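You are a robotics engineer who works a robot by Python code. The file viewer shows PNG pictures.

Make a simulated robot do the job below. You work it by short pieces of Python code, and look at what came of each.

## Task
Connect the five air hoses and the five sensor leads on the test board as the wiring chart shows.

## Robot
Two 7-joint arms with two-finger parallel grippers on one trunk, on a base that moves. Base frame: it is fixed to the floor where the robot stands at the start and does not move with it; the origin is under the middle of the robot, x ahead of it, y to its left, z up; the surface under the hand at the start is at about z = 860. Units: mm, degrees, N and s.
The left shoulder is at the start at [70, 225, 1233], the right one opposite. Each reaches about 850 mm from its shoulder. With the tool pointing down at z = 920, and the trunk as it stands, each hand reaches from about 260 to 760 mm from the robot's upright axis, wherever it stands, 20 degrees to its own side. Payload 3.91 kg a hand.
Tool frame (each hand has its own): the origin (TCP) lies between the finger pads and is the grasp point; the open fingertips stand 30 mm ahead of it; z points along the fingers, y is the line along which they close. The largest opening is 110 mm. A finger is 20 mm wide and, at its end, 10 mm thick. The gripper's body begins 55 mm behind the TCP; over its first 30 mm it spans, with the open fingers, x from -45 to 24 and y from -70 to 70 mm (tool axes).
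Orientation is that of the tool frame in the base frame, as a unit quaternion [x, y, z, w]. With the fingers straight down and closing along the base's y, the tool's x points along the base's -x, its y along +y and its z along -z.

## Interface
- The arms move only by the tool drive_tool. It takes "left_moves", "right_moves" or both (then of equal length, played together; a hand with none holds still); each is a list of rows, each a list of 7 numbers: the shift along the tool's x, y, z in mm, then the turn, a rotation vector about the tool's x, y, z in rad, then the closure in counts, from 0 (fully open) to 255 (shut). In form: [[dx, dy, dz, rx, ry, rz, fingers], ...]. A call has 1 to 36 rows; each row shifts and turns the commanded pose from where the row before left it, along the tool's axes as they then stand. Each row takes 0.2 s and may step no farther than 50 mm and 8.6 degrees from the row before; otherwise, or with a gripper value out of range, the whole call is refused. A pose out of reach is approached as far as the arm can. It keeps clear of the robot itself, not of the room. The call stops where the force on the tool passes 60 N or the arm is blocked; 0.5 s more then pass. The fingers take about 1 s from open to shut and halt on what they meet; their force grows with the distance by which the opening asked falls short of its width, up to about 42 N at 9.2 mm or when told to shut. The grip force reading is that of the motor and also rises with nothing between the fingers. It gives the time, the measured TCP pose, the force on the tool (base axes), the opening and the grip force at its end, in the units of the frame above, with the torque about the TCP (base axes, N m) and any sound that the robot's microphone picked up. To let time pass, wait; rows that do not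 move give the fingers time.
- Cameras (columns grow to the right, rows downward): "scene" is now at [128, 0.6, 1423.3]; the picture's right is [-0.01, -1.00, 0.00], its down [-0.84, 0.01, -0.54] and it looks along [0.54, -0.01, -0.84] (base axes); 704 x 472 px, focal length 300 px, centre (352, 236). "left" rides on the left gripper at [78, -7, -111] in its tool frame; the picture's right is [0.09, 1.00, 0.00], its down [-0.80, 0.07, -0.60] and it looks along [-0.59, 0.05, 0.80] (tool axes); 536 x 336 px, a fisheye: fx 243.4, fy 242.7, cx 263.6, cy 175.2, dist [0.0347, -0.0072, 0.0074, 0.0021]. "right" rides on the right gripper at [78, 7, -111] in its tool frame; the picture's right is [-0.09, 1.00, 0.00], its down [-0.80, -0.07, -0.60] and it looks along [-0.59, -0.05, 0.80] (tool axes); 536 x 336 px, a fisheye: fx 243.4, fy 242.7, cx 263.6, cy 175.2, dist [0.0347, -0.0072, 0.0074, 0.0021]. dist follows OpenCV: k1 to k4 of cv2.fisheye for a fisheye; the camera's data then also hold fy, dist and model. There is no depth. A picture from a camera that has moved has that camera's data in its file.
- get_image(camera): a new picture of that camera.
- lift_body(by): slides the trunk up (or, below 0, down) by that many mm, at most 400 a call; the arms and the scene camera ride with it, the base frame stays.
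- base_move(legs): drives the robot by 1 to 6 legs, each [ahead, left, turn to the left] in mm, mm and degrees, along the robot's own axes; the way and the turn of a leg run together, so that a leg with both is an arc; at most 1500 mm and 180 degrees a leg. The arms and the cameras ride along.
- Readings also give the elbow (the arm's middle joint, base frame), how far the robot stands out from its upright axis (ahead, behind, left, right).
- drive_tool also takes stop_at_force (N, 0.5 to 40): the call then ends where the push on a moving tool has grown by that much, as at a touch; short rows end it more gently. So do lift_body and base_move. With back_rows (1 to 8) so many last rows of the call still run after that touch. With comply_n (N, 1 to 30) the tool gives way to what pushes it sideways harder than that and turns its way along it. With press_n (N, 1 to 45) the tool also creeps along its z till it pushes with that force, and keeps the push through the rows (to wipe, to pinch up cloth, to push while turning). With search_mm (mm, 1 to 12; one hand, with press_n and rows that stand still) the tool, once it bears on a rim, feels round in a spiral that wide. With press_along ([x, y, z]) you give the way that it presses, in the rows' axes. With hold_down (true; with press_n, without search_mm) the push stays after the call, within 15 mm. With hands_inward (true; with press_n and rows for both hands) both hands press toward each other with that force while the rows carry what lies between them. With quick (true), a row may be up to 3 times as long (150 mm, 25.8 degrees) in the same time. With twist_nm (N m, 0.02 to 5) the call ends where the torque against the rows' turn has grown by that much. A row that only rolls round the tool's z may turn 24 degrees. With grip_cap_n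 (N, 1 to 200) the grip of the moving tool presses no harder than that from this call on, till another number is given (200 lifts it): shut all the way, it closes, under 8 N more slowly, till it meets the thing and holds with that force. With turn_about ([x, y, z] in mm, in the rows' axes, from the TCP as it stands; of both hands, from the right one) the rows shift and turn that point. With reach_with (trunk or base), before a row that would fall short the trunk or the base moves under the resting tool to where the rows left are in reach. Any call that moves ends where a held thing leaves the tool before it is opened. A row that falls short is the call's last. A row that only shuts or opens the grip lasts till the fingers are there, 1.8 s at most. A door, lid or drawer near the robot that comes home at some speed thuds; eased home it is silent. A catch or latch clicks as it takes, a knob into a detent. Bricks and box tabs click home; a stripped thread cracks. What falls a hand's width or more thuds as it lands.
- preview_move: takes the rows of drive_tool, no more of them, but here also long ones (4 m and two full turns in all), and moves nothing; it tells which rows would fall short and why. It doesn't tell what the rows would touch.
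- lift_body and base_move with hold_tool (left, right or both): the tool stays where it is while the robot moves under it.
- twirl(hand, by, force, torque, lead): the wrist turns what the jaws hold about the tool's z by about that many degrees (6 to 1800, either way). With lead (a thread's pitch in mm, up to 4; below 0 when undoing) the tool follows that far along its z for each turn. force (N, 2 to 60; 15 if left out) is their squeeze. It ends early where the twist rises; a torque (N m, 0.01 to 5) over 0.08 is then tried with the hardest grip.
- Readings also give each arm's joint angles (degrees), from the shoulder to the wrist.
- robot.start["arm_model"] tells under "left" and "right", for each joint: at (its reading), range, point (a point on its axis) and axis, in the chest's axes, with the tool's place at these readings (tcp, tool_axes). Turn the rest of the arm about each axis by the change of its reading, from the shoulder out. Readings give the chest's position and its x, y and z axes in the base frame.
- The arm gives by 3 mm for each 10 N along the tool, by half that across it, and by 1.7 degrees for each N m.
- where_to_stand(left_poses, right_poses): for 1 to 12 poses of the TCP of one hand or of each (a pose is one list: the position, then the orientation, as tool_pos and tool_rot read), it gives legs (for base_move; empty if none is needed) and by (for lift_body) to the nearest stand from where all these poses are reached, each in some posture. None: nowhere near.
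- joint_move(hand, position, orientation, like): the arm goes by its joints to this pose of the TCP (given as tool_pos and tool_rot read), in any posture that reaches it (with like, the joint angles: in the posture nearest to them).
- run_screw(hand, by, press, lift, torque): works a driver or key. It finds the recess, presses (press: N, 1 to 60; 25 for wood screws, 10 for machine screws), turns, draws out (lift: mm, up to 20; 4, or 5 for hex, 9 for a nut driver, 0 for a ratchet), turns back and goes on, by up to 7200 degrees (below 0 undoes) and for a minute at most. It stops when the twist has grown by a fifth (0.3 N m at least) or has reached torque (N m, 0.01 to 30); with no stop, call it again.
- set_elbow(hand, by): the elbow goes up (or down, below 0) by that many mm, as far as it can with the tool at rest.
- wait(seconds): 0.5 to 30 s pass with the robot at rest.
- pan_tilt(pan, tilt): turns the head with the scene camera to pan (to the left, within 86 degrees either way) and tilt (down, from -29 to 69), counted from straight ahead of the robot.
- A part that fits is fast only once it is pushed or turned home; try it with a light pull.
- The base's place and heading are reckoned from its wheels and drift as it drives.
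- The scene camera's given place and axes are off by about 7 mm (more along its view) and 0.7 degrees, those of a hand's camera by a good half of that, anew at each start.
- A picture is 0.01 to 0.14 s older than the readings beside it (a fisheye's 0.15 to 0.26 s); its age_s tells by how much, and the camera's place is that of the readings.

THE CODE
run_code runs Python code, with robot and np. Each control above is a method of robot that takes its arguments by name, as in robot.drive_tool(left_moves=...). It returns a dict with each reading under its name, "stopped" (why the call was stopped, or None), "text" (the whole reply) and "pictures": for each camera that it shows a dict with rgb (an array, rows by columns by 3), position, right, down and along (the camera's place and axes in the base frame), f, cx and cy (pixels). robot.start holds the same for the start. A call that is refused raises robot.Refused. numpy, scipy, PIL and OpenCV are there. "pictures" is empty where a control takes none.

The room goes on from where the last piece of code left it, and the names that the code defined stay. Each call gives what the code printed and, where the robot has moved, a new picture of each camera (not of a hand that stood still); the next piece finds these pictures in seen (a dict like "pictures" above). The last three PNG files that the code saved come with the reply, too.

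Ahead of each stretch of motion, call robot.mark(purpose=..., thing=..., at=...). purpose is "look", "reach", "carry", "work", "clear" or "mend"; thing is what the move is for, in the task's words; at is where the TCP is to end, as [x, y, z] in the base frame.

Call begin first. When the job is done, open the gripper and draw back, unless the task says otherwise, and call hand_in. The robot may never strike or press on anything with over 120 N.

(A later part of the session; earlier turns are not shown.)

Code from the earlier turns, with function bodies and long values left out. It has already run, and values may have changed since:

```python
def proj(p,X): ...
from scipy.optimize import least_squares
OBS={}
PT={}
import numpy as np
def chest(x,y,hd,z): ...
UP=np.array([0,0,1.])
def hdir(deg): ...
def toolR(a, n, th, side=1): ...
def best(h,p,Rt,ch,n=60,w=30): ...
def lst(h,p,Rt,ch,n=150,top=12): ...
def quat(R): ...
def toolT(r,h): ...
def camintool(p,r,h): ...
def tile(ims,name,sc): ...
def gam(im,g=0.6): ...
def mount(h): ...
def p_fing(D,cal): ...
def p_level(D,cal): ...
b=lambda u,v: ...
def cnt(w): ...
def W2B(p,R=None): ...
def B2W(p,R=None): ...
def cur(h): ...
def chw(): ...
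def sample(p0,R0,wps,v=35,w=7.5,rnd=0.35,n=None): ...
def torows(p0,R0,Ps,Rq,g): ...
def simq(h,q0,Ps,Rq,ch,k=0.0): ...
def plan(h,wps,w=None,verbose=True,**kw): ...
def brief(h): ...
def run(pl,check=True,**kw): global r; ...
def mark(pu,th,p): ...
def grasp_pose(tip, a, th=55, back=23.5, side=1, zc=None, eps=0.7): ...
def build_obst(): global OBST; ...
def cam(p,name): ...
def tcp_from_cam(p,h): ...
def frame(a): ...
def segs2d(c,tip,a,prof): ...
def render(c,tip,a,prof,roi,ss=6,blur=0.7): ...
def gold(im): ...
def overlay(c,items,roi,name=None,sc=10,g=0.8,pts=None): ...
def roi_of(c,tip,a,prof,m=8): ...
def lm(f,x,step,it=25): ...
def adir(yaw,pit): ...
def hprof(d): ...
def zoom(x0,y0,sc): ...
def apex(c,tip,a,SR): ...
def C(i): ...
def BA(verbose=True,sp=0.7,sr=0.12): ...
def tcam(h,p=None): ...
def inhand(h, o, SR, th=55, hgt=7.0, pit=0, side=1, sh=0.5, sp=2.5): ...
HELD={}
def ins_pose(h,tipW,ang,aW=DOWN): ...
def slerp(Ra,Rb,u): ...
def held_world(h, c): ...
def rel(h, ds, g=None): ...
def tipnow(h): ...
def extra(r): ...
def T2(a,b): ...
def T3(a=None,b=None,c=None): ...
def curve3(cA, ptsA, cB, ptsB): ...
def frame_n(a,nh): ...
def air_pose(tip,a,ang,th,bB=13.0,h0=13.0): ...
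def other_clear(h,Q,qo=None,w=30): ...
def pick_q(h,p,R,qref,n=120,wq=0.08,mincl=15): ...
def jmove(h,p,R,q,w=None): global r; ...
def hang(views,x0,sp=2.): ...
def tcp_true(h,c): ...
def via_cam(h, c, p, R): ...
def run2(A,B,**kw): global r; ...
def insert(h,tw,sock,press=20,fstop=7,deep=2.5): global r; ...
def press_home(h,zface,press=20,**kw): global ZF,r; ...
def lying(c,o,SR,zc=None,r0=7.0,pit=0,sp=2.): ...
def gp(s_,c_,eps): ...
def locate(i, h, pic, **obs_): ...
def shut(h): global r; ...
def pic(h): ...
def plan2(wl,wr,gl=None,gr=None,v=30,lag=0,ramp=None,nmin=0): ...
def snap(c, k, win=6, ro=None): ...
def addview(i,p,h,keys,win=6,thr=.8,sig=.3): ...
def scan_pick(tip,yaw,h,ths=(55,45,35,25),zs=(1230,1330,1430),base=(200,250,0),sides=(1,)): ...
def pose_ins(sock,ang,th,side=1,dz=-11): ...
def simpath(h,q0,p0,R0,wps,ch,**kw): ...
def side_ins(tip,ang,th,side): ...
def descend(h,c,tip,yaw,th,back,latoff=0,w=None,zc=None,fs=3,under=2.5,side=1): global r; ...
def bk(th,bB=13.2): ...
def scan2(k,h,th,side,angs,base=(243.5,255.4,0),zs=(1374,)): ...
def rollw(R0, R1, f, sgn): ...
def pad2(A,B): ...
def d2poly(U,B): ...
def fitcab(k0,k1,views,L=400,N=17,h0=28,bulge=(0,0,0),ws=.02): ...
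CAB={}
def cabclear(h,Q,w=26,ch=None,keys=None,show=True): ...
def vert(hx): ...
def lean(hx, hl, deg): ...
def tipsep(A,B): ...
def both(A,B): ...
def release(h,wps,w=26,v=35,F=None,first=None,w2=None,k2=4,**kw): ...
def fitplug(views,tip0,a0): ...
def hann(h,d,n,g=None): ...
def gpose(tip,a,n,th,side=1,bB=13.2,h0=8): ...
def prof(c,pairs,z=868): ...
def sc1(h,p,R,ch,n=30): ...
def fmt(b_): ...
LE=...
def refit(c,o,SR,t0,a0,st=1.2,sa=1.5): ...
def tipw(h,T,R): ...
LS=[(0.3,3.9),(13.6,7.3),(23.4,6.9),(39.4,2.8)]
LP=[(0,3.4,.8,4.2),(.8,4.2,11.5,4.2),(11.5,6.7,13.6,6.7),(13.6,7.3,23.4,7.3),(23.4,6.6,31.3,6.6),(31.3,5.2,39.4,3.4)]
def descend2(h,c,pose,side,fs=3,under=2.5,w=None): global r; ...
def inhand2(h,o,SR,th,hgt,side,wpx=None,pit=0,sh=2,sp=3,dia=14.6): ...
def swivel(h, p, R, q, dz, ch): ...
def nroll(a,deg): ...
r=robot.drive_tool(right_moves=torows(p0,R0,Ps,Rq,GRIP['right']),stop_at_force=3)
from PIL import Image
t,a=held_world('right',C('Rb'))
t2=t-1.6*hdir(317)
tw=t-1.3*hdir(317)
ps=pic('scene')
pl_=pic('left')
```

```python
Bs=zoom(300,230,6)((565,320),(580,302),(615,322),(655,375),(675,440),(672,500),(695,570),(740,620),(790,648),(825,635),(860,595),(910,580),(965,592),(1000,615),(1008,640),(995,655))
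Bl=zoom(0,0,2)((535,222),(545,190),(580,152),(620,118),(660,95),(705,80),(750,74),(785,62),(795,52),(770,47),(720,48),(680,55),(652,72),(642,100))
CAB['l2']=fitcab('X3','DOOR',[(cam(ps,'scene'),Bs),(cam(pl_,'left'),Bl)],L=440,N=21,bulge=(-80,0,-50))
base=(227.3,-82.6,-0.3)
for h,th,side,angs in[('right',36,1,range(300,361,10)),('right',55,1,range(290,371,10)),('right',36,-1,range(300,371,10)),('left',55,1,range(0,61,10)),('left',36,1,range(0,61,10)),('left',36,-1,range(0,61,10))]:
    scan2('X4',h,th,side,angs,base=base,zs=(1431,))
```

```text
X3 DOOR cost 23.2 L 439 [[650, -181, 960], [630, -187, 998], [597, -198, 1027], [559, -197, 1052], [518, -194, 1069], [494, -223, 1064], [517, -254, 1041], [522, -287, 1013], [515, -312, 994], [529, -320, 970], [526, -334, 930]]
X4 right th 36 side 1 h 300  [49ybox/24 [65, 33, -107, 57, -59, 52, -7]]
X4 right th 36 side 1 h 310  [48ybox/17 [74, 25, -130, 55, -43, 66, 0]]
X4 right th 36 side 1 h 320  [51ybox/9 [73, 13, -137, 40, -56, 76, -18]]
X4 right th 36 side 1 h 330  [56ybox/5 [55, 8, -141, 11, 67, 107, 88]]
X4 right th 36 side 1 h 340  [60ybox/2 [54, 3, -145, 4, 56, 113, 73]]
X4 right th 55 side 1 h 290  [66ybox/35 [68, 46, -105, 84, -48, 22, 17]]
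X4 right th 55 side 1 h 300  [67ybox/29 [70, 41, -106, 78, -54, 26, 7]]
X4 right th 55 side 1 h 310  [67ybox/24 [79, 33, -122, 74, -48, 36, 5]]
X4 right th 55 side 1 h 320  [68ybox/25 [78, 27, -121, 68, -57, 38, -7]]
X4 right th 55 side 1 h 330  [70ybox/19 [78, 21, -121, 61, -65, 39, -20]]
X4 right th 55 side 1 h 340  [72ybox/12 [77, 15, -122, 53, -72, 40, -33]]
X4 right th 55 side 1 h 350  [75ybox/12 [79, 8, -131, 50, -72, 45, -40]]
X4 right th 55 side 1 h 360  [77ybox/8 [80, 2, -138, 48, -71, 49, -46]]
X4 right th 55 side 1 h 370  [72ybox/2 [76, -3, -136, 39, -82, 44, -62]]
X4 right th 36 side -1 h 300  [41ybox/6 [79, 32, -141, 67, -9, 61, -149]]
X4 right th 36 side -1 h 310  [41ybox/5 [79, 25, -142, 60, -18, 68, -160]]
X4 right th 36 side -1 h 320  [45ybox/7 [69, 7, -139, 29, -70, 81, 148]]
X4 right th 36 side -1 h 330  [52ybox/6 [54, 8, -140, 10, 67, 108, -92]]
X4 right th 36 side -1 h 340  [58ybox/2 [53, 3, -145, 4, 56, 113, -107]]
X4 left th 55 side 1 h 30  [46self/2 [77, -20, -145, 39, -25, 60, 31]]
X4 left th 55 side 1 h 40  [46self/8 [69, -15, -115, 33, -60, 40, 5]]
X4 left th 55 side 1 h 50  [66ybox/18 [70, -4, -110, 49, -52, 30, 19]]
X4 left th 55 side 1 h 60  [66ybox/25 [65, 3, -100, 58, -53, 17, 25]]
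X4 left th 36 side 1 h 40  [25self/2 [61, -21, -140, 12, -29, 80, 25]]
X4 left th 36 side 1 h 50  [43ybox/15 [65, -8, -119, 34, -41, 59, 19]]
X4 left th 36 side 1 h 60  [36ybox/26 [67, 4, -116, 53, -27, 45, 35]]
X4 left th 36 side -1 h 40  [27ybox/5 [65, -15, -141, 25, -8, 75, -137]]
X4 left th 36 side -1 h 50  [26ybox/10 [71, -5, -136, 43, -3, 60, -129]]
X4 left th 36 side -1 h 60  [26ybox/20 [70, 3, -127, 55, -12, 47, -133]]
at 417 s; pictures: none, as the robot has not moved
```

```python
def scan3(k,h,th,side,angs,base=(227.3,-82.6,-0.3),z=1431):
    ch=chest(*base,z)
    for a_ in angs:
        p,R=pose_ins(PT[k],a_,th,side);b_=best(h,p,R,ch,40)
        if b_:
            cc={kk:cabclear(h,[b_[0]],20,ch,[kk],False) for kk in CAB};kk=min(cc,key=cc.get)
            print(k,h,'th',th,'side',side,'h',a_,'[%d%s/%d %s]'%(b_[1],b_[2],b_[3],np.round(b_[0]).astype(int).tolist()),kk,cc[kk])
for k in('STATION','READER'):
    for th,side in((36,1),(55,1),(36,-1)):
        scan3(k,'right',th,side,range(150,261,15))
    for th,side in((36,1),(55,1)):
        scan3(k,'left',th,side,range(45,166,20))
```

```text
STATION right th 36 side 1 h 150 [0chart/6 [47, 15, -129, 100, 9, -109, 139]] l2 28
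STATION right th 36 side 1 h 165 [30chart/26 [-37, 4, -45, 101, 58, -7, 4]] l1 57
STATION right th 36 side 1 h 180 [43table/27 [-28, 25, -57, 106, 56, -16, 12]] l2 46
STATION right th 36 side 1 h 195 [43table/24 [-41, 25, -36, 111, 27, -10, 5]] l2 32
STATION right th 36 side 1 h 210 [43table/31 [-34, 40, -40, 113, 18, -11, 14]] l2 14
STATION right th 36 side 1 h 225 [43table/32 [-31, 47, -35, 112, 0, -6, 16]] l2 -7
STATION right th 36 side 1 h 240 [19sens/35 [30, 63, -103, 109, 16, 0, 37]] l2 -10
STATION right th 36 side 1 h 255 [3sens/34 [-22, 39, -16, 102, -49, -1, 2]] l2 -40
STATION right th 55 side 1 h 150 [25chart/20 [35, 32, -103, 110, -4, -94, 131]] l2 28
STATION right th 55 side 1 h 165 [31chart/23 [-36, 1, -41, 110, 57, -32, -8]] l2 20
STATION right th 55 side 1 h 180 [71sens/26 [-14, 32, -66, 113, 58, -49, 15]] l2 9
STATION right th 55 side 1 h 195 [67sens/26 [1, 47, -80, 117, 38, -50, 34]] l2 -2
STATION right th 55 side 1 h 210 [67sens/24 [20, 56, -94, 119, 20, -44, 48]] l2 -5
STATION right th 55 side 1 h 225 [67sens/25 [41, 59, -112, 119, 9, -34, 54]] l2 -11
STATION right th 55 side 1 h 240 [58ybox/27 [21, 62, -81, 117, -12, -24, 41]] l2 -24
STATION right th 55 side 1 h 255 [44ybox/31 [21, 61, -73, 113, -27, -16, 33]] l2 -38
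STATION right th 36 side -1 h 150 [0chart/6 [48, 14, -132, 100, 17, -109, -45]] l2 28
STATION right th 36 side -1 h 165 [36chart/12 [52, 17, -133, 105, -19, -103, -20]] l2 29
STATION right th 36 side -1 h 180 [53sens/11 [-7, 32, -83, 103, 73, -28, -158]] l2 17
STATION right th 36 side -1 h 195 [39sens/19 [-2, 44, -88, 108, 59, -25, -153]] l2 5
STATION right th 36 side -1 h 210 [28sens/20 [-6, 53, -77, 111, 38, -16, -152]] l2 -6
STATION right th 36 side -1 h 225 [27sens/29 [20, 60, -101, 111, 31, -11, -143]] l2 -20
STATION right th 36 side -1 h 240 [27sens/25 [20, 64, -92, 109, 11, 0, -146]] l2 -20
STATION right th 36 side -1 h 255 [24ybox/20 [25, 64, -87, 105, -6, 10, -151]] l2 -40
STATION left th 36 side 1 h 45 [0ybox/33 [60, 10, -110, 64, -45, 37, 11]] l2 2
STATION left th 36 side 1 h 65 [13ybox/21 [66, 20, -126, 83, -10, 25, 41]] l2 27
STATION left th 36 side 1 h 85 [3sens/14 [65, 24, -133, 93, 8, 6, 53]] h5 55
STATION left th 36 side 1 h 105 [5sens/18 [55, 29, -128, 99, 17, -13, 53]] h5 64
STATION left th 36 side 1 h 125 [-2chart/3 [58, 16, -144, 100, 41, -38, 65]] l1 62
STATION left th 36 side 1 h 145 [-39chart/36 [-24, 14, -54, 100, 24, -18, -6]] l1 58
STATION left th 36 side 1 h 165 [29self/23 [-28, 0, -57, 91, 45, -10, -7]] l1 57
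STATION left th 55 side 1 h 45 [26ybox/32 [67, 10, -114, 78, -44, 16, 24]] l2 -6
STATION left th 55 side 1 h 65 [36ybox/37 [53, 21, -97, 88, -46, -4, 30]] l2 8
STATION left th 55 side 1 h 85 [31chart/47 [48, 28, -97, 97, -34, -17, 43]] l2 30
STATION left th 55 side 1 h 105 [42chart/20 [66, 21, -126, 104, -10, -27, 74]] l2 52
STATION left th 55 side 1 h 125 [10chart/28 [55, 22, -119, 106, -6, -46, 79]] l2 49
STATION left th 55 side 1 h 145 [-8chart/28 [50, 17, -118, 104, -3, -62, 92]] l2 36
STATION left th 55 side 1 h 165 [18chart/24 [-15, 1, -66, 95, 57, -43, -8]] l2 20
READER right th 36 side 1 h 150 [-21chart/5 [40, 5, -119, 89, 2, -110, 138]] l2 28
READER right th 36 side 1 h 165 [-34chart/15 [-28, -4, -56, 88, 68, -7, 4]] l2 89
READER right th 36 side 1 h 180 [2chart/29 [-31, 6, -53, 98, 54, -10, 0]] l2 73
READER right th 36 side 1 h 195 [43table/30 [-35, 14, -45, 105, 34, -11, -4]] l2 55
READER right th 36 side 1 h 210 [43table/35 [-30, 26, -46, 109, 21, -15, 3]] l2 42
READER right th 36 side 1 h 225 [43table/34 [-26, 35, -42, 110, 3, -14, 8]] l2 29
READER right th 36 side 1 h 240 [18sens/36 [-30, 23, -20, 107, -32, -15, -3]] l2 2
READER right th 36 side 1 h 255 [3sens/39 [18, 52, -77, 104, -12, 0, 26]] l2 -24
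READER right th 55 side 1 h 150 [-8chart/16 [31, 18, -99, 100, -2, -99, 127]] l2 31
READER right th 55 side 1 h 165 [-14chart/23 [38, 22, -108, 105, -4, -91, 123]] l2 33
READER right th 55 side 1 h 180 [6chart/32 [49, 22, -115, 108, -27, -82, 139]] l2 34
READER right th 55 side 1 h 195 [38chart/34 [-4, 28, -75, 110, 49, -53, 15]] l2 30
READER right th 55 side 1 h 210 [67sens/30 [20, 41, -94, 114, 24, -53, 44]] l2 20
READER right th 55 side 1 h 225 [67sens/29 [36, 46, -104, 115, 6, -44, 55]] l2 3
READER right th 55 side 1 h 240 [57ybox/30 [21, 48, -80, 113, -14, -34, 42]] l2 -22
READER right th 55 side 1 h 255 [43ybox/34 [15, 46, -65, 110, -33, -27, 32]] l2 -37
READER right th 36 side -1 h 150 [-21chart/3 [32, 7, -105, 87, -32, -112, -19]] l2 28
READER right th 36 side -1 h 165 [-34chart/7 [36, 9, -109, 91, -56, -108, -4]] l2 29
READER right th 36 side -1 h 180 [2chart/16 [51, 6, -128, 98, -50, -98, -3]] l2 36
READER right th 36 side -1 h 195 [38sens/14 [4, 29, -95, 101, 66, -32, -157]] l2 63
READER right th 36 side -1 h 210 [28sens/24 [30, 36, -122, 105, 59, -36, -141]] l2 45
READER right th 36 side -1 h 225 [27sens/18 [42, 41, -128, 107, 44, -27, -134]] l2 27
READER right th 36 side -1 h 240 [27sens/14 [0, 50, -66, 108, -1, -9, -157]] l2 2
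READER right th 36 side -1 h 255 [23ybox/26 [35, 53, -100, 104, 0, 0, -146]] l2 -24
READER left th 36 side 1 h 45 [14ybox/24 [55, 22, -99, 67, -60, 33, -4]] h5 53
READER left th 36 side 1 h 65 [33ybox/17 [69, 30, -130, 87, -9, 30, 36]] h5 29
READER left th 36 side 1 h 85 [18B/9 [68, 35, -137, 97, 10, 13, 48]] h5 10
READER left th 36 side 1 h 105 [0chart/8 [62, 38, -138, 103, 23, -6, 52]] h4 43
READER left th 36 side 1 h 125 [-33chart/36 [-30, 23, -28, 107, -19, -16, -2]] h4 119
READER left th 36 side 1 h 145 [-41chart/38 [14, 38, -99, 105, 45, -28, 29]] l2 110
READER left th 36 side 1 h 165 [-34chart/35 [-31, 13, -52, 102, 40, -13, -2]] l2 89
READER left th 55 side 1 h 45 [36ybox/29 [61, 24, -104, 84, -54, 11, 11]] l2 61
READER left th 55 side 1 h 65 [32chart/32 [47, 35, -88, 93, -51, -3, 21]] h5 54
READER left th 55 side 1 h 85 [56ybox/19 [71, 33, -127, 104, -15, -6, 52]] h5 70
READER left th 55 side 1 h 105 [15chart/34 [54, 42, -113, 109, -14, -24, 55]] h5 70
READER left th 55 side 1 h 125 [1chart/14 [65, 32, -132, 113, 4, -40, 76]] h5 86
READER left th 55 side 1 h 145 [-16chart/17 [58, 29, -129, 113, 9, -57, 87]] l2 82
READER left th 55 side 1 h 165 [-14chart/21 [56, 21, -125, 110, -9, -73, 120]] l2 60
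at 417 s; pictures: none, as the robot has not moved
```

```python
# fresh estimate of lead B from the left picture
addview('Lc',pl_,'left',['X1','X2','STATION','READER'],win=6);BA(False,sp=1.5,sr=.25)
its=[(np.array([*LE[k][0],867.2]),hdir(LE[k][1]),LP) for k in('Ba','Bb')]
overlay(C('Lc'),its,(400,130,455,185),name='o1.png',sc=14)
```

```text
Lc X1 [0.4, 0.1] q83.7; X2 [0.5, 0.2] q144.0; STATION [0.3, 0.1] q16.8; READER [0.4, 0.2] q9.1
at 417 s; pictures: o1.png
```

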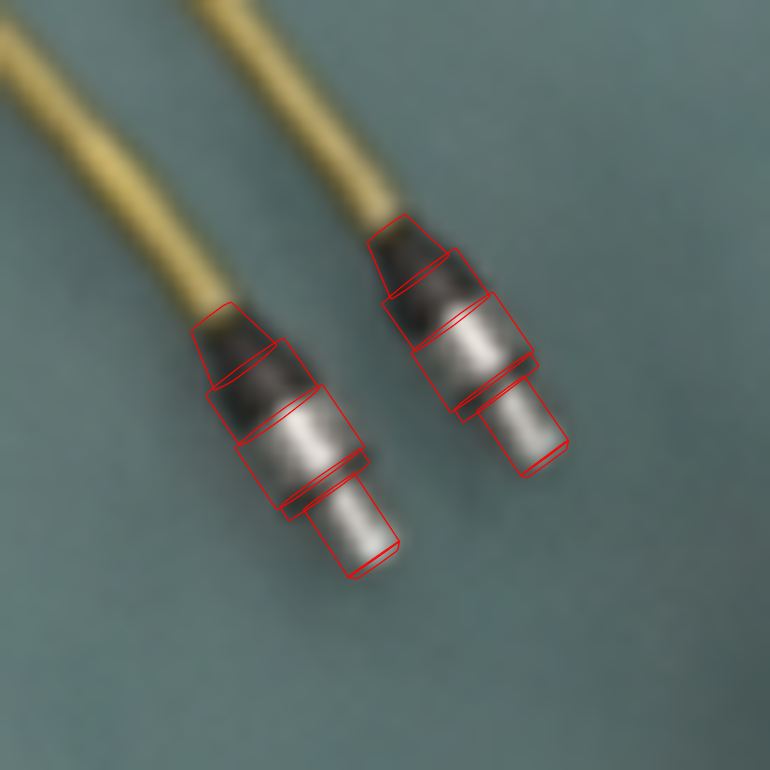

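```python
tB=np.array([*LE['Ba'][0],867.2]);yB=LE['Ba'][1]
for th in(34,38):
    pg,Rg=grasp_pose(tB,hdir(yB),th=th,back=bk(th)+.6,side=-1,eps=0)
    print(th,pg);lst('right',pg,Rg,chw(),top=3)
th=36;pg,Rg=grasp_pose(tB,hdir(yB),th=th,back=bk(th)+.6,side=-1,eps=0)
p0,R0=cur('right')
W=[(p0+[32,-40,95],slerp(R0,Rg,.1)),(np.array([630,-315,1085.]),slerp(R0,Rg,.35)),(np.array([490,-345,1065.]),slerp(R0,Rg,.7)),(np.array([400,-240,1000.]),Rg),(pg+[0,0,40],Rg)]
pl=release('right',W,w=26,v=35,first=-55*R0[:,2])
cabclear('right',pl['Q'],26,keys=['l1','l2']);print(other_clear('right',pl['Q']).min());print(np.round(pl['Q'][::3]).astype(int))
print(robot.preview_move(right_moves=pl['rows'])['text'])
```

```text
34 [ 373.1 -138.7  890.5]
[-16  42 -45 110 -48 -30  -9] cl 49 sens jm 34 elbow [ 249 -501 1200]
[  1  49 -67 111 -38 -25   0] cl 49 sens jm 33 elbow [ 311 -527 1219]
[ 14  51 -82 111 -32 -22   6] cl 49 sens jm 32 elbow [ 349 -533 1232]
38 [ 373.5 -139.9  889.8]
[-12  44 -48 108 -47 -23  -8] cl 43 table jm 35 elbow [ 263 -511 1206]
[  1  50 -66 109 -38 -19  -1] cl 43 table jm 34 elbow [ 311 -530 1222]
[ 23  52 -92 110 -27 -15   8] cl 43 table jm 33 elbow [ 374 -537 1244]
plan 21 rows ok True clear 19 rwall@12 jm 13 qend [  57   48 -129  120  -14  -17   25]
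  cables {'l1': (14, 0, 62), 'l2': (15, 0, 10)}
111.79644313722186
[[  75   15 -130   47  -53   69   -7]
 [  86   24 -128   58  -60   67   -8]
 [  91   49 -120   84  -64   51   -3]
 [  91   71 -120  107  -61   35    4]
 [  86   85 -124  123  -52   19    9]
 [  75   78 -131  131  -32   -1   16]
 [  61   56 -131  124  -16  -14   23]]
every row is in reach
at 417 s; pictures: scene
```

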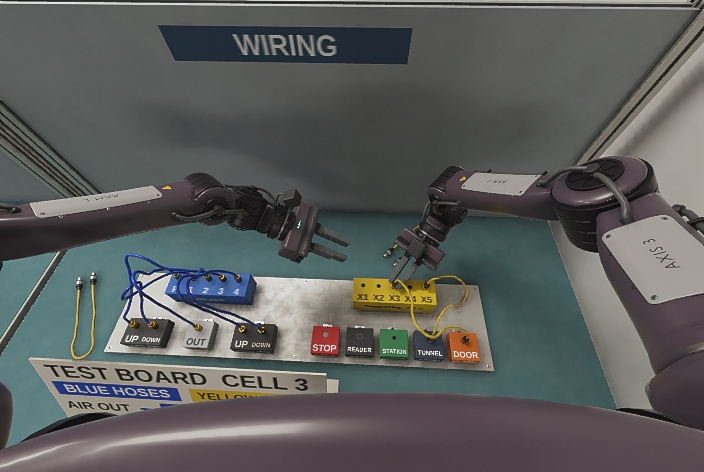

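```python
mark('reach','READER lead, first plug',pg+[0,0,40])
print(run(pl))
pr=pic('right');pl_=pic('left')
Image.fromarray(pl_['rgb']).resize((1072,672),Image.LANCZOS).save('l.png')
c=cam(pr,'right')
overlay(c,its,(200,60,340,200),name='o1.png',sc=7)
```

```text
right t 422.5 stop None pos [ 371.5 -142.2  926.2] F [-0.9, 0.0, 0.5] w 25.5 gf 0.0 q [  49   51 -122  120  -17  -19   20] elb [445.5, -534.3, 1288.9] chest z 1428.0 {}
  err [-1.8 -2.9 -3.9] rot [-0.7 -0.8  0.4]
True
at 423 s; pictures: scene, right, l.png, o1.png
```

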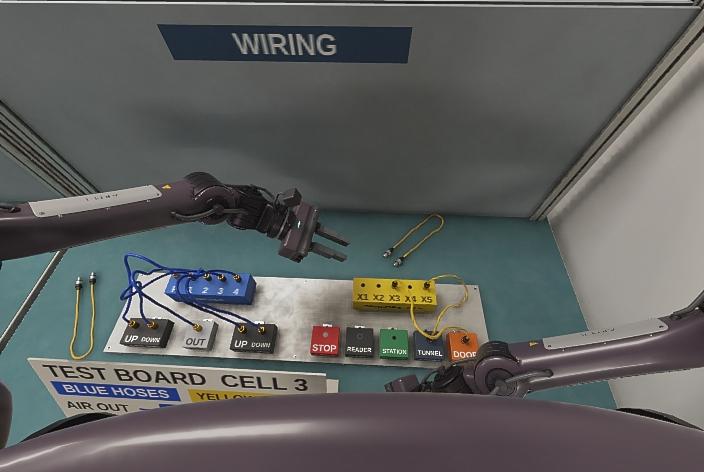

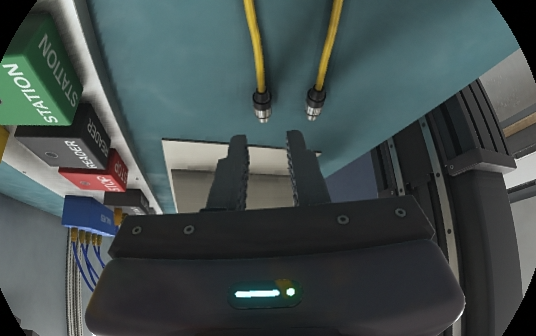

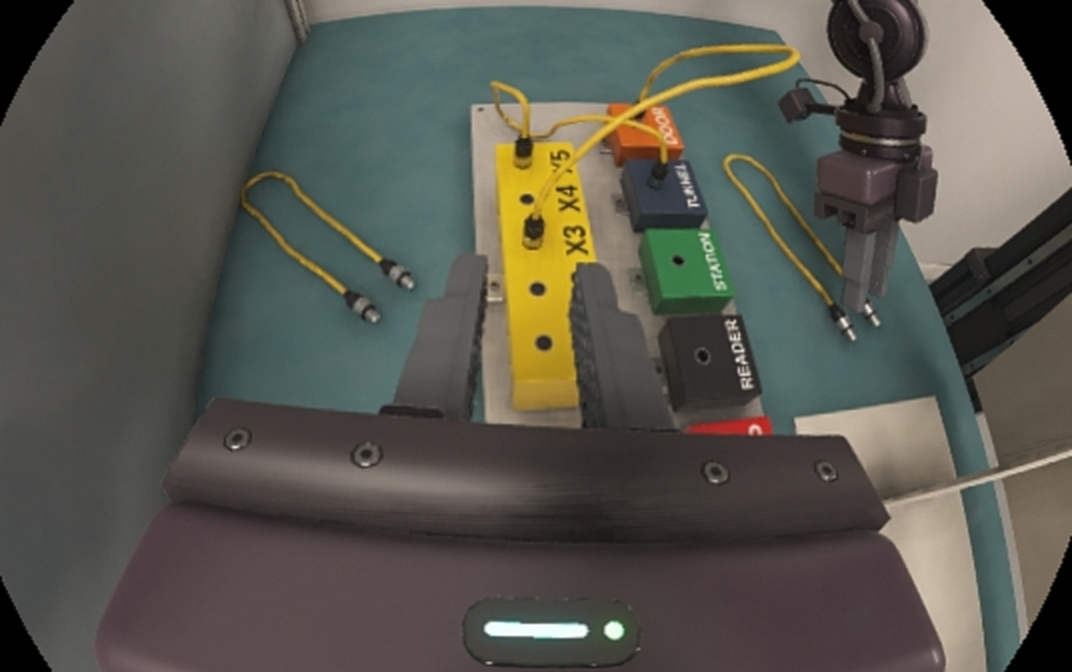

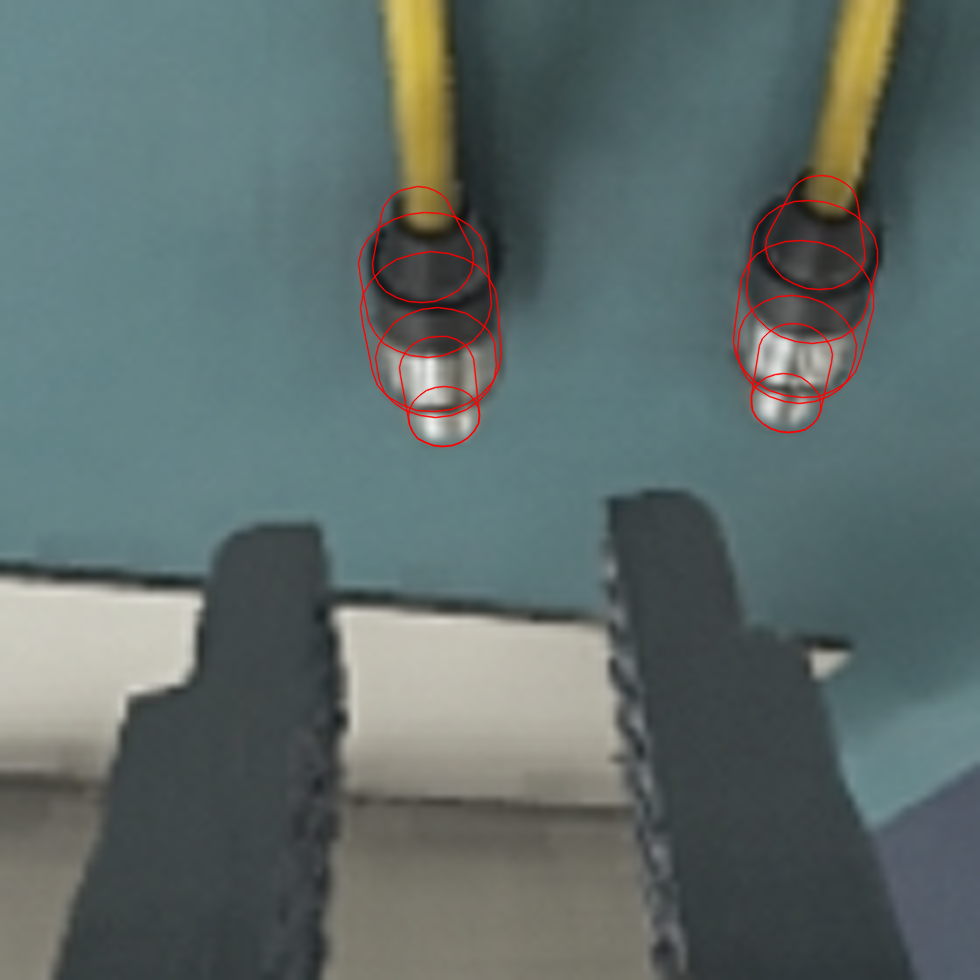

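```python
mark('reach','READER lead, first plug',pg)
tB2=tB+0.4*hdir(yB+90)
d=descend('right',c,tB2,yB,36,bk(36)+.6,side=-1)
print(d)
if abs(d)<3:
    shut('right')
pr=pic('right');pl_=pic('left')
overlay(cam(pr,'right'),[],(222,95,312,185),name='o1.png',sc=10)
overlay(cam(pl_,'left'),its[:1],(400,130,455,185),name='o2.png',sc=14)
```

```text
corner z 859.2 [0.3, -0.3, 1.8] stopped in row 12  xy err [0.1 1.2] [  46.   47. -121.  112.  -14.  -15.   19.]
-0.8047447189259174
shut 11.8 42.0 [0.1, -0.7, 2.2]
at 427 s; pictures: scene, right, o1.png, o2.png
```

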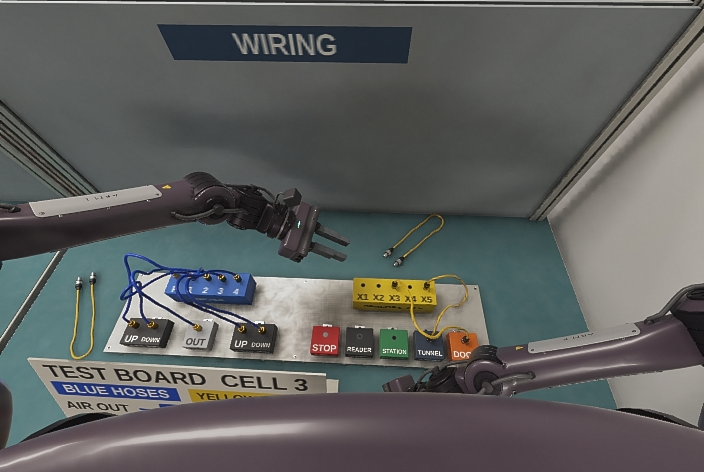

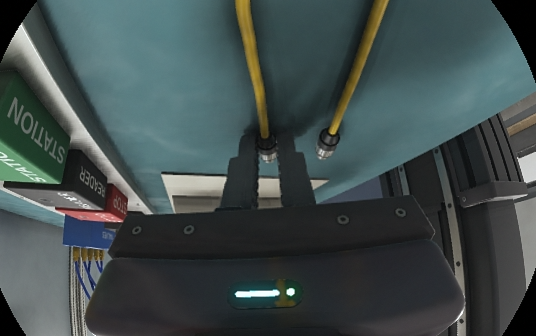

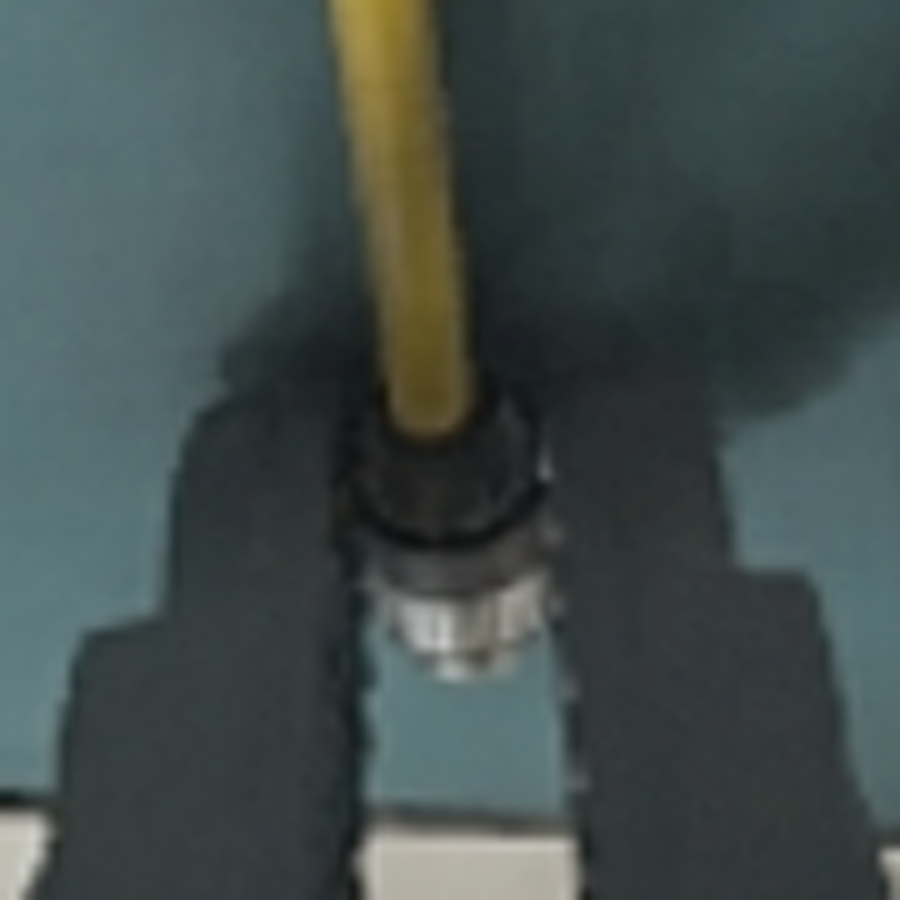

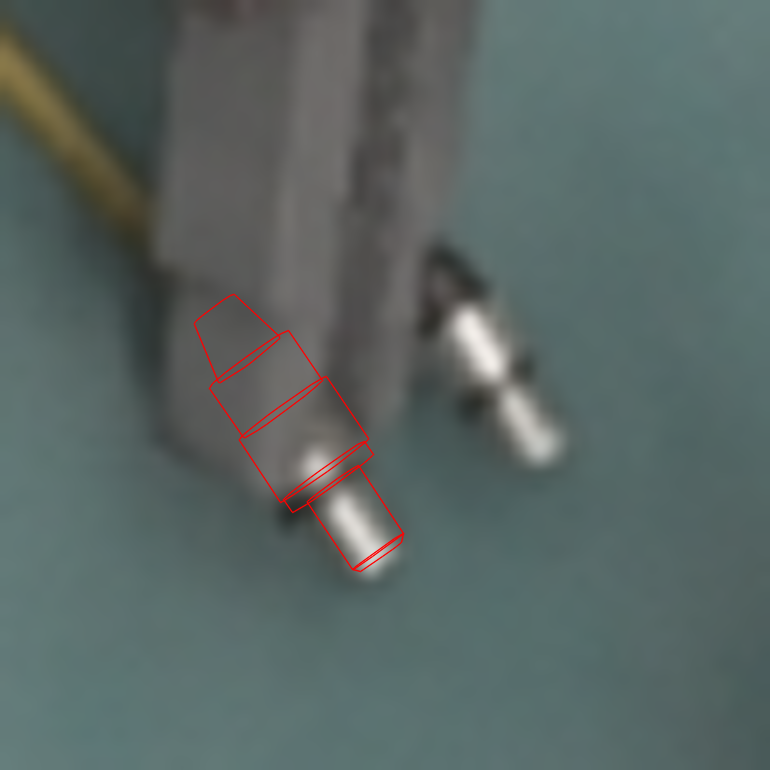

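```python
c=cam(pr,'right');pt,Rt=tcp_true('right',c)
t_=Rt.T@(tB2-pt);a_=Rt.T@hdir(yB);print(t_,a_)
Rn=toolR(np.array([1.,0,0]),UP,36,-1);A_=np.array([10,0,30.]);print('rel corner',Rn@(t_-A_),Rn@a_)
HELD['right']=(A_+Rn.T@np.array([30.2,0,7.2]),Rn.T@np.array([1.,0,0]));print(HELD['right'])
overlay(c,[(*held_world('right',c),LP)],(232,115,302,175),name='o1.png',sc=13)
p0,R0=cur('right')
for ang in(205,213,220):
    pE,RE=ins_pose('right',PT['READER']+[0,0,10],ang)
    W=[tipw('right',(366,-108,900),R0),
       tipw('right',(420,-122,945),rollw(R0,RE,.35,-1)),
       tipw('right',(490,-112,962),rollw(R0,RE,.8,-1)),
       tipw('right',(535,-96,942),RE),(pE,RE)]
    pl=plan('right',W,v=30)
    cabclear('right',pl['Q'],13,keys=['l1','l2']);print(other_clear('right',pl['Q']).min())
    print(np.round(pl['Q'][::4]).astype(int))
```

```text
[-18.4   1.4  43.4] [-0.8  0.   0.6]
rel corner [30.9  1.4  5.9] [1. 0. 0.]
(array([-18.7,   0. ,  41.9]), array([-0.8,  0. ,  0.6]))
plan 21 rows ok True clear 52 sens@20 jm 3 qend [  42   24 -138  106   77  -51 -140]
  cables {'l1': (72, 4, 67), 'l2': (0, 9, 67)}
148.93455430199322
[[  47   49 -121  115  -16  -16   20]
 [  53   55 -124  126  -10  -28   -3]
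 [  54   58 -129  132    8  -37  -40]
 [  52   48 -136  131   40  -49  -85]
 [  47   33 -140  122   73  -51 -129]
 [  42   24 -138  106   77  -51 -140]]
plan 22 rows ok True clear 50 sens@21 jm 9 qend [  45   31 -137  110   64  -43 -136]
  cables {'l1': (59, 21, 32), 'l2': (-3, 9, 67)}
146.37276337214746
[[  47   49 -121  115  -16  -16   20]
 [  53   55 -124  125  -11  -25   -2]
 [  55   59 -128  131    4  -31  -38]
 [  54   53 -133  131   26  -41  -76]
 [  50   44 -138  127   53  -42 -116]
 [  45   32 -137  112   66  -43 -138]]
plan 22 rows ok True clear 50 sens@21 jm 10 qend [  47   36 -136  111   54  -36 -134]
  cables {'l1': (47, 21, 32), 'l2': (-7, 9, 67)}
144.26150325185193
[[  47   49 -121  115  -16  -16   20]
 [  53   56 -124  125  -11  -23   -3]
 [  56   60 -128  130    2  -27  -38]
 [  55   56 -132  131   20  -36  -75]
 [  53   49 -136  127   42  -36 -113]
 [  48   37 -136  114   55  -37 -136]]
at 427 s; pictures: o1.png
```

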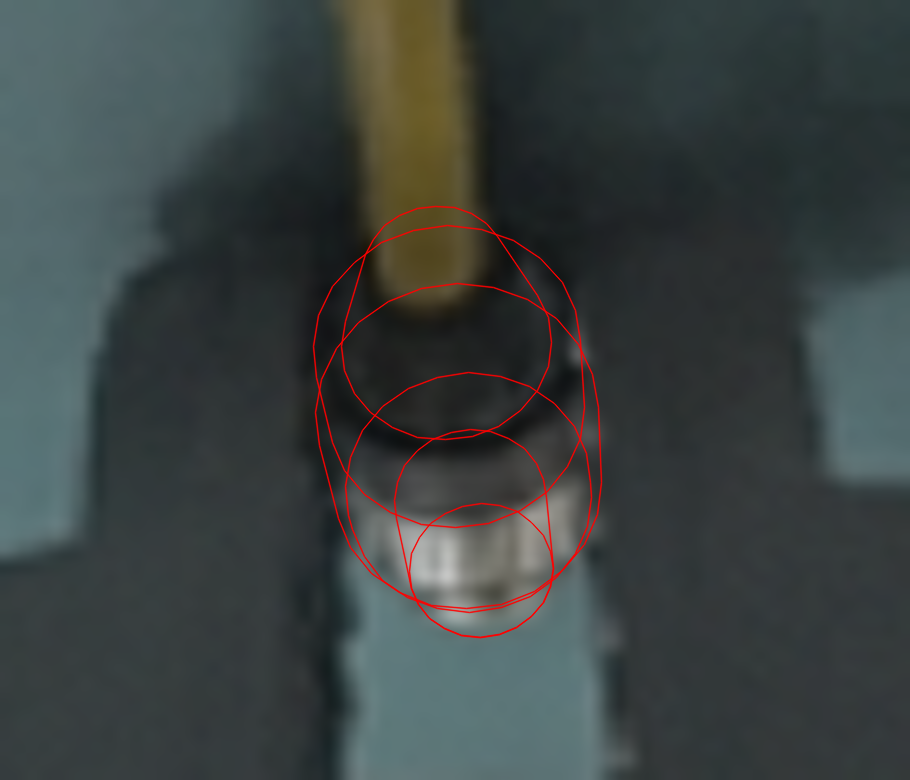

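```python
ang=208
pE,RE=ins_pose('right',PT['READER']+[0,0,10],ang)
for Ws in [[((364,-106,890),.05),((385,-105,905),.45),((420,-105,925),.8),((480,-100,945),1)],
           [((364,-106,888),.05),((378,-100,898),.5),((410,-100,920),.85),((480,-100,945),1)],
           [((364,-106,890),.05),((395,-95,905),.45),((435,-92,925),.8),((490,-94,945),1)]]:
    W=[tipw('right',T,rollw(R0,RE,f,-1)) for T,f in Ws]+[tipw('right',(532,-95,935),RE),(pE,RE)]
    pl=plan('right',W,v=30)
    cabclear('right',pl['Q'],13,keys=['l1','l2']);print(other_clear('right',pl['Q']).min())
    print(np.round(pl['Q'][::4]).astype(int))
```

```text
plan 22 rows ok True clear 35 chart@17 jm 1 qend [  37   31 -130  108   68  -44 -142]
  cables {'l1': (67, 21, 32), 'l2': (29, 19, 64)}
155.98667455275384
[[  47   49 -122  115  -14  -17   16]
 [  48   51 -128  123    2  -32  -17]
 [  45   47 -137  124   32  -37  -59]
 [  39   38 -142  122   64  -43 -104]
 [  33   31 -139  117   83  -42 -146]
 [  37   32 -130  111   70  -44 -145]]
plan 22 rows ok True clear 33 chart@16 jm 1 qend [  36   32 -129  108   68  -43 -143]
  cables {'l1': (67, 21, 32), 'l2': (29, 19, 64)}
155.98946186242398
[[  47   49 -122  115  -14  -17   16]
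 [  47   49 -128  122    3  -33  -17]
 [  44   44 -139  122   35  -38  -60]
 [  37   34 -144  119   67  -44 -105]
 [  29   31 -137  116   83  -40 -148]
 [  37   32 -129  111   70  -44 -145]]
plan 22 rows ok True clear 33 chart@14 jm 1 qend [  40   30 -133  108   70  -45 -141]
  cables {'l1': (67, 21, 32), 'l2': (22, 9, 67)}
156.0413175911701
[[  47   49 -122  115  -14  -17   16]
 [  48   50 -127  122    1  -32  -15]
 [  47   46 -136  123   28  -38  -55]
 [  43   35 -142  121   59  -46  -98]
 [  38   27 -142  116   83  -47 -140]
 [  40   30 -133  110   72  -45 -143]]
at 427 s; pictures: none, as the robot has not moved
```

```python
Ws=[((364,-106,892),.05),((388,-105,908),.43),((425,-105,928),.78),((483,-101,946),.97)]
W=[tipw('right',T,rollw(R0,RE,f,-1)) for T,f in Ws]+[tipw('right',(532,-95,935),RE),(pE,RE)]
pl=plan('right',W,v=26,n=26)
cabclear('right',pl['Q'],13,keys=['l1','l2'])
mark('carry','READER lead to READER',pE)
print(run(pl))
print(tipnow('right'),r['right_width'])
pr=pic('right');pl_=pic('left')
Image.fromarray(pl_['rgb']).resize((1072,672),Image.LANCZOS).save('l.png')
Image.fromarray(pr['rgb']).resize((1072,672),Image.LANCZOS).save('r.png')
```

```text
plan 26 rows ok True clear 40 chart@20 jm 1 qend [  41   29 -135  108   71  -46 -139]
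  cables {'l1': (67, 25, 32), 'l2': (26, 11, 67)}
right t 432.2 stop None pos [ 520.5 -106.8  953.2] F [-0.1, -0.5, 0.2] w 12.4 gf 42.4 q [  25   37 -115  110   61  -37 -148] elb [399.0, -476.2, 1202.1] chest z 1429.1 {}
  err [ 1.2 -1.2  1.2] rot [ 0.   0.5 -0.2]
True
[540.5 -96.1 913.3] 12.4
at 432 s; pictures: scene, right, l.png, r.png
```

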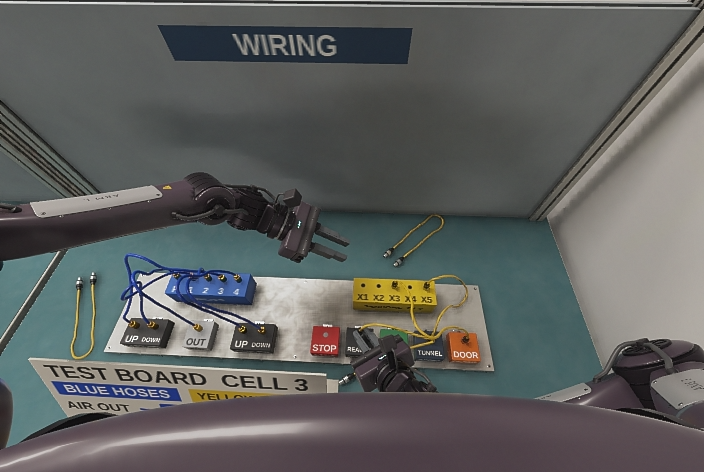

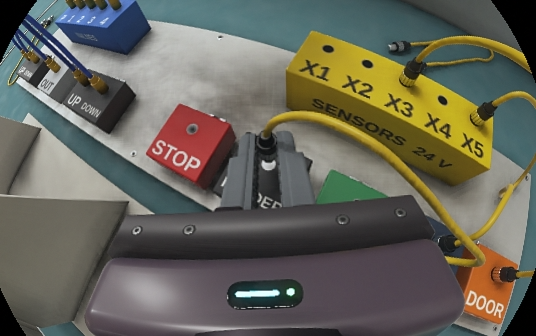

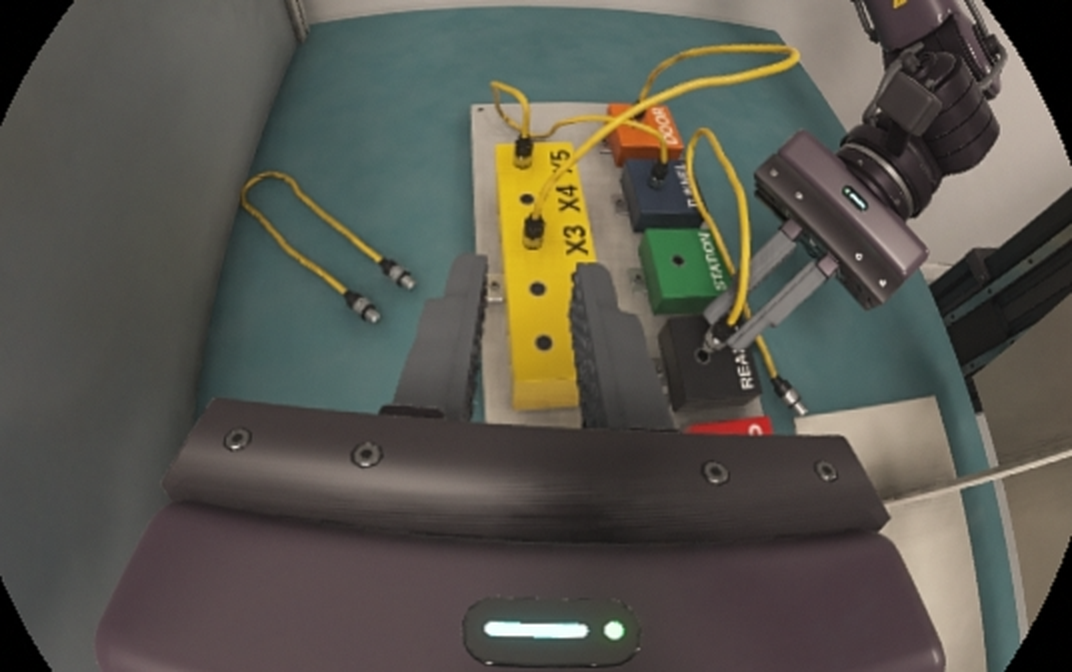

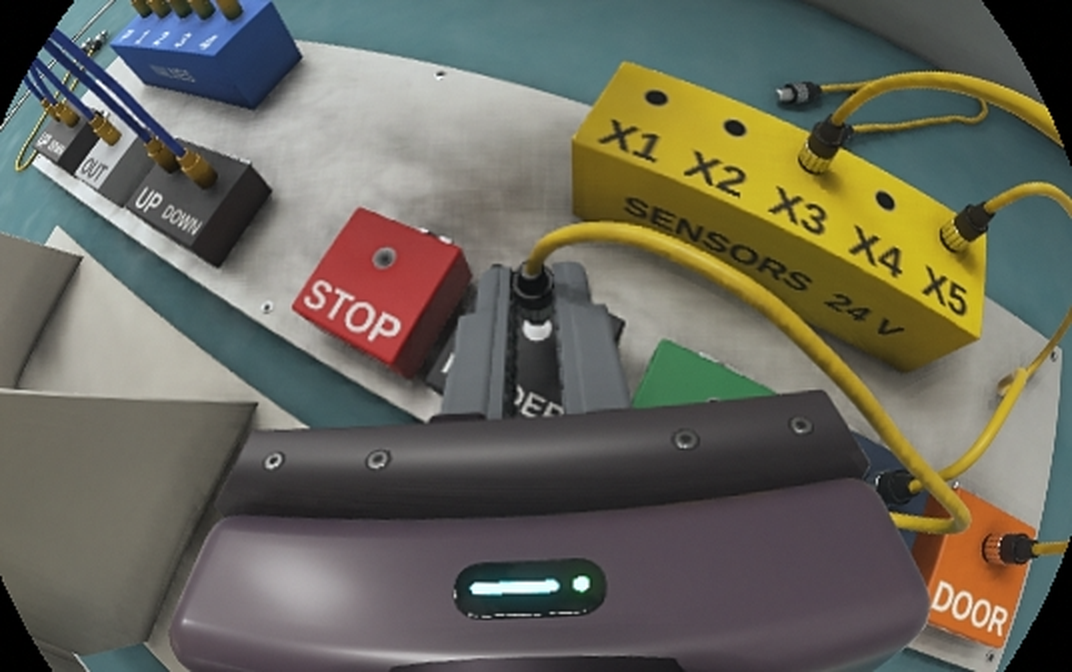

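```python
addview('Rd',pr,'right',['X1','X2','X4','STOP'],win=7)
addview('Ld',pl_,'left',['X1','X2','X4','STATION'],win=6)
BA(False,sp=1.5,sr=.25)
for i in('Rd','Ld'):
    c=C(i);print(i,[(k,np.round(np.array(OBS[(i,k)][:2])-proj(c,PT[k]),1).tolist()) for k in PT if (i,k) in OBS])
t,a=held_world('right',C('Rd'));print(t,a,PT['READER'])
overlay(C('Rd'),[(t,a,LP)],(237,120,302,190),name='o1.png',sc=12,pts=[PT['READER']])
overlay(C('Ld'),[(t,a,LP)],(338,150,378,190),name='o2.png',sc=20,pts=[PT['READER']])
overlay(C('Ld'),[],(338,150,378,190),name='o3.png',sc=20,g=.6)
```

```text
Rd X1 [-1.3, 4.0] q92.8; X2 [-2.1, 3.8] q150.9; X4 [-3.0, 3.0] q140.1; STOP [1.7, 3.1] q8.4
Ld X1 [0.6, 0.9] q87.6; X2 [0.6, 0.9] q119.4; X4 [0.6, 0.9] q54.7; STATION [0.2, 0.7] q27.2
Rd [('X1', [-0.0, -0.0]), ('X2', [-0.1, 0.0]), ('X4', [-0.0, 0.0]), ('STOP', [0.2, 0.0])]
Ld [('X1', [0.0, 0.0]), ('X2', [0.0, 0.0]), ('X4', [0.1, 0.0]), ('STATION', [-0.1, -0.1])]
[538.4 -97.  917.6] [-0.  0. -1.] [539.4 -95.1 902. ]
at 432 s; pictures: o1.png, o2.png, o3.png
```

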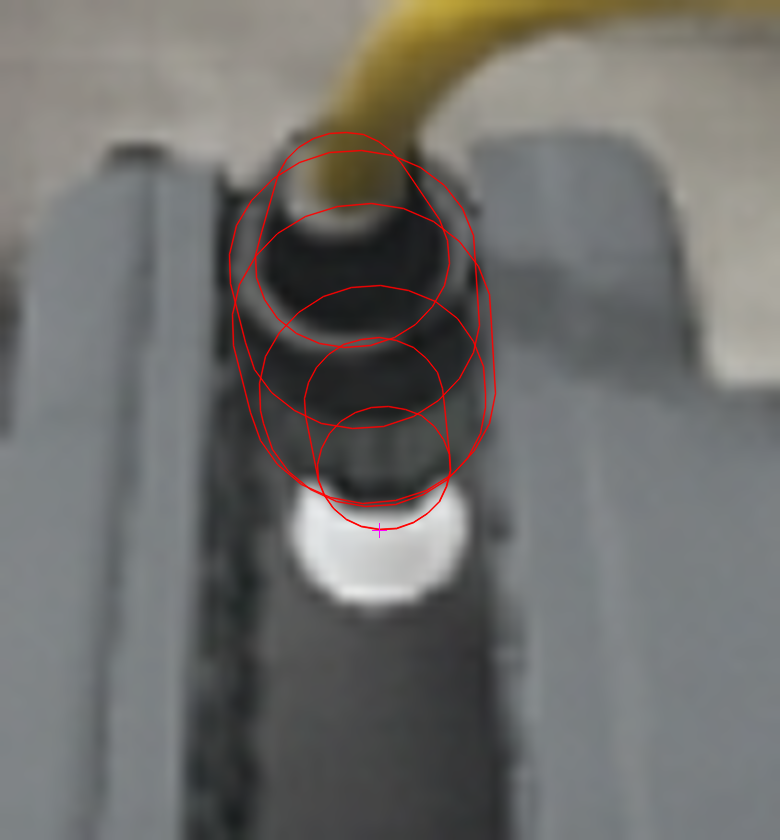

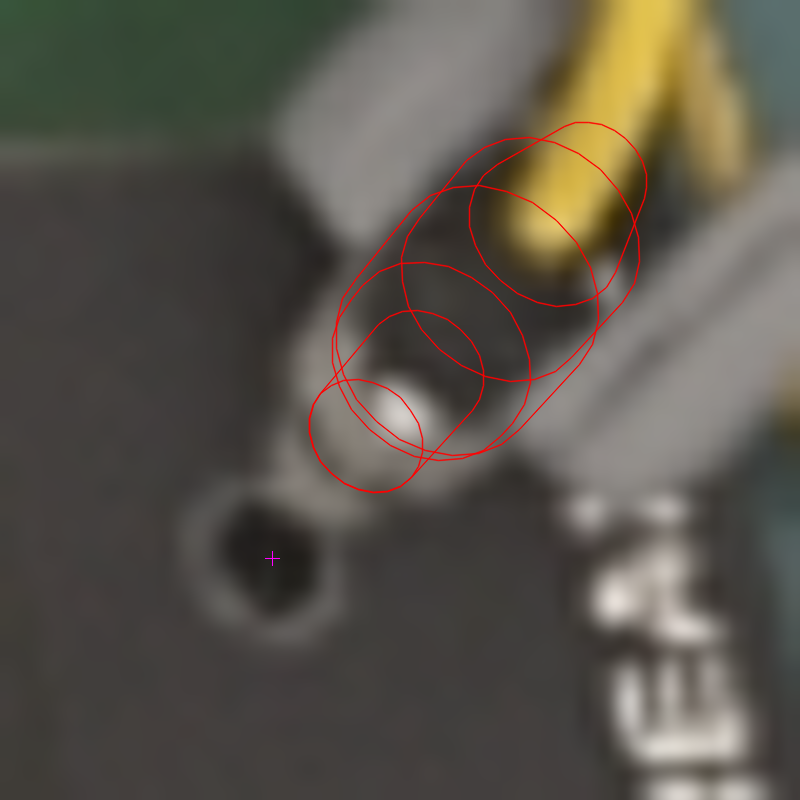

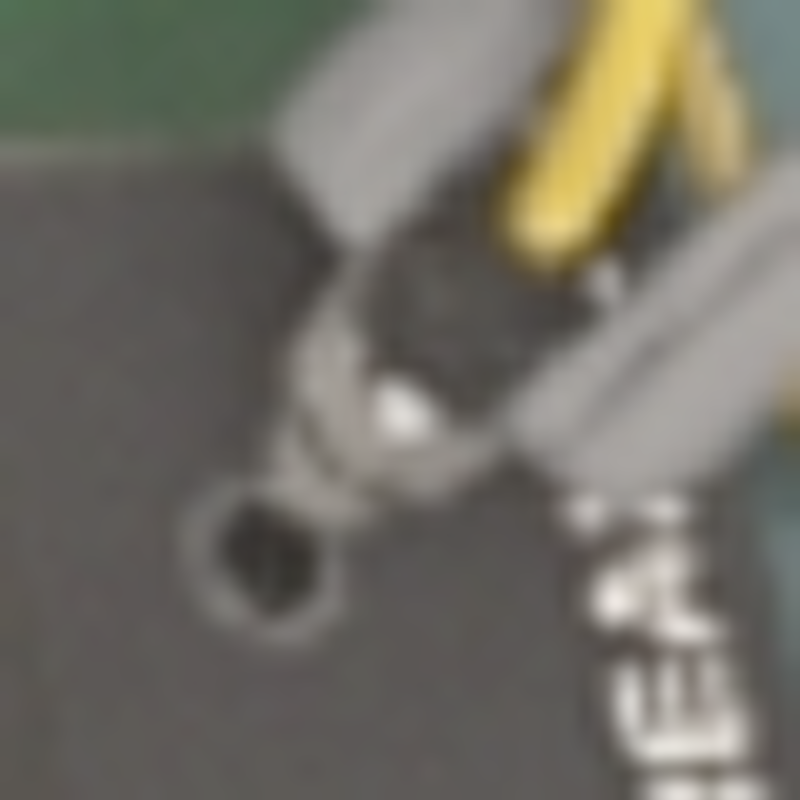

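```python
cR,cL=C('Rd'),C('Ld')
oL=zoom(338,150,20)((328,468),(548,222));oR=np.array([proj(cR,t),proj(cR,t-37.5*a)])+np.array([[-.3,-.8],[0.2,0]])
print(LP,LS)
def f(x):
    aa=np.array([x[3]/57.3,x[4]/57.3,-1]);P=np.array([x[:3],x[:3]-38*aa])
    return np.r_[(proj(cL,P)-oL).ravel()/.4,(proj(cR,P)-oR).ravel()/.5,(x[3:]-57.3*a[:2])/1.5]
q=least_squares(f,[*t,0,0]);print(q.x,q.fun);t2=q.x[:3];a2=np.array([q.x[3]/57.3,q.x[4]/57.3,-1]);a2/=np.linalg.norm(a2)
overlay(cL,[(t2,a2,LP)],(338,150,378,190),name='o2.png',sc=20,pts=[PT['READER']])
```

```text
[(0, 3.4, 0.8, 4.2), (0.8, 4.2, 11.5, 4.2), (11.5, 6.7, 13.6, 6.7), (13.6, 7.3, 23.4, 7.3), (23.4, 6.6, 31.3, 6.6), (31.3, 5.2, 39.4, 3.4)] [(0.3, 3.9), (13.6, 7.3), (23.4, 6.9), (39.4, 2.8)]
[539.9 -96.1 914.2  -0.1   0.5] [-0.1  0.9  0.3 -0.4  0.5  0.5 -0.1 -0.4  0.2  0.2]
at 432 s; pictures: o2.png
```

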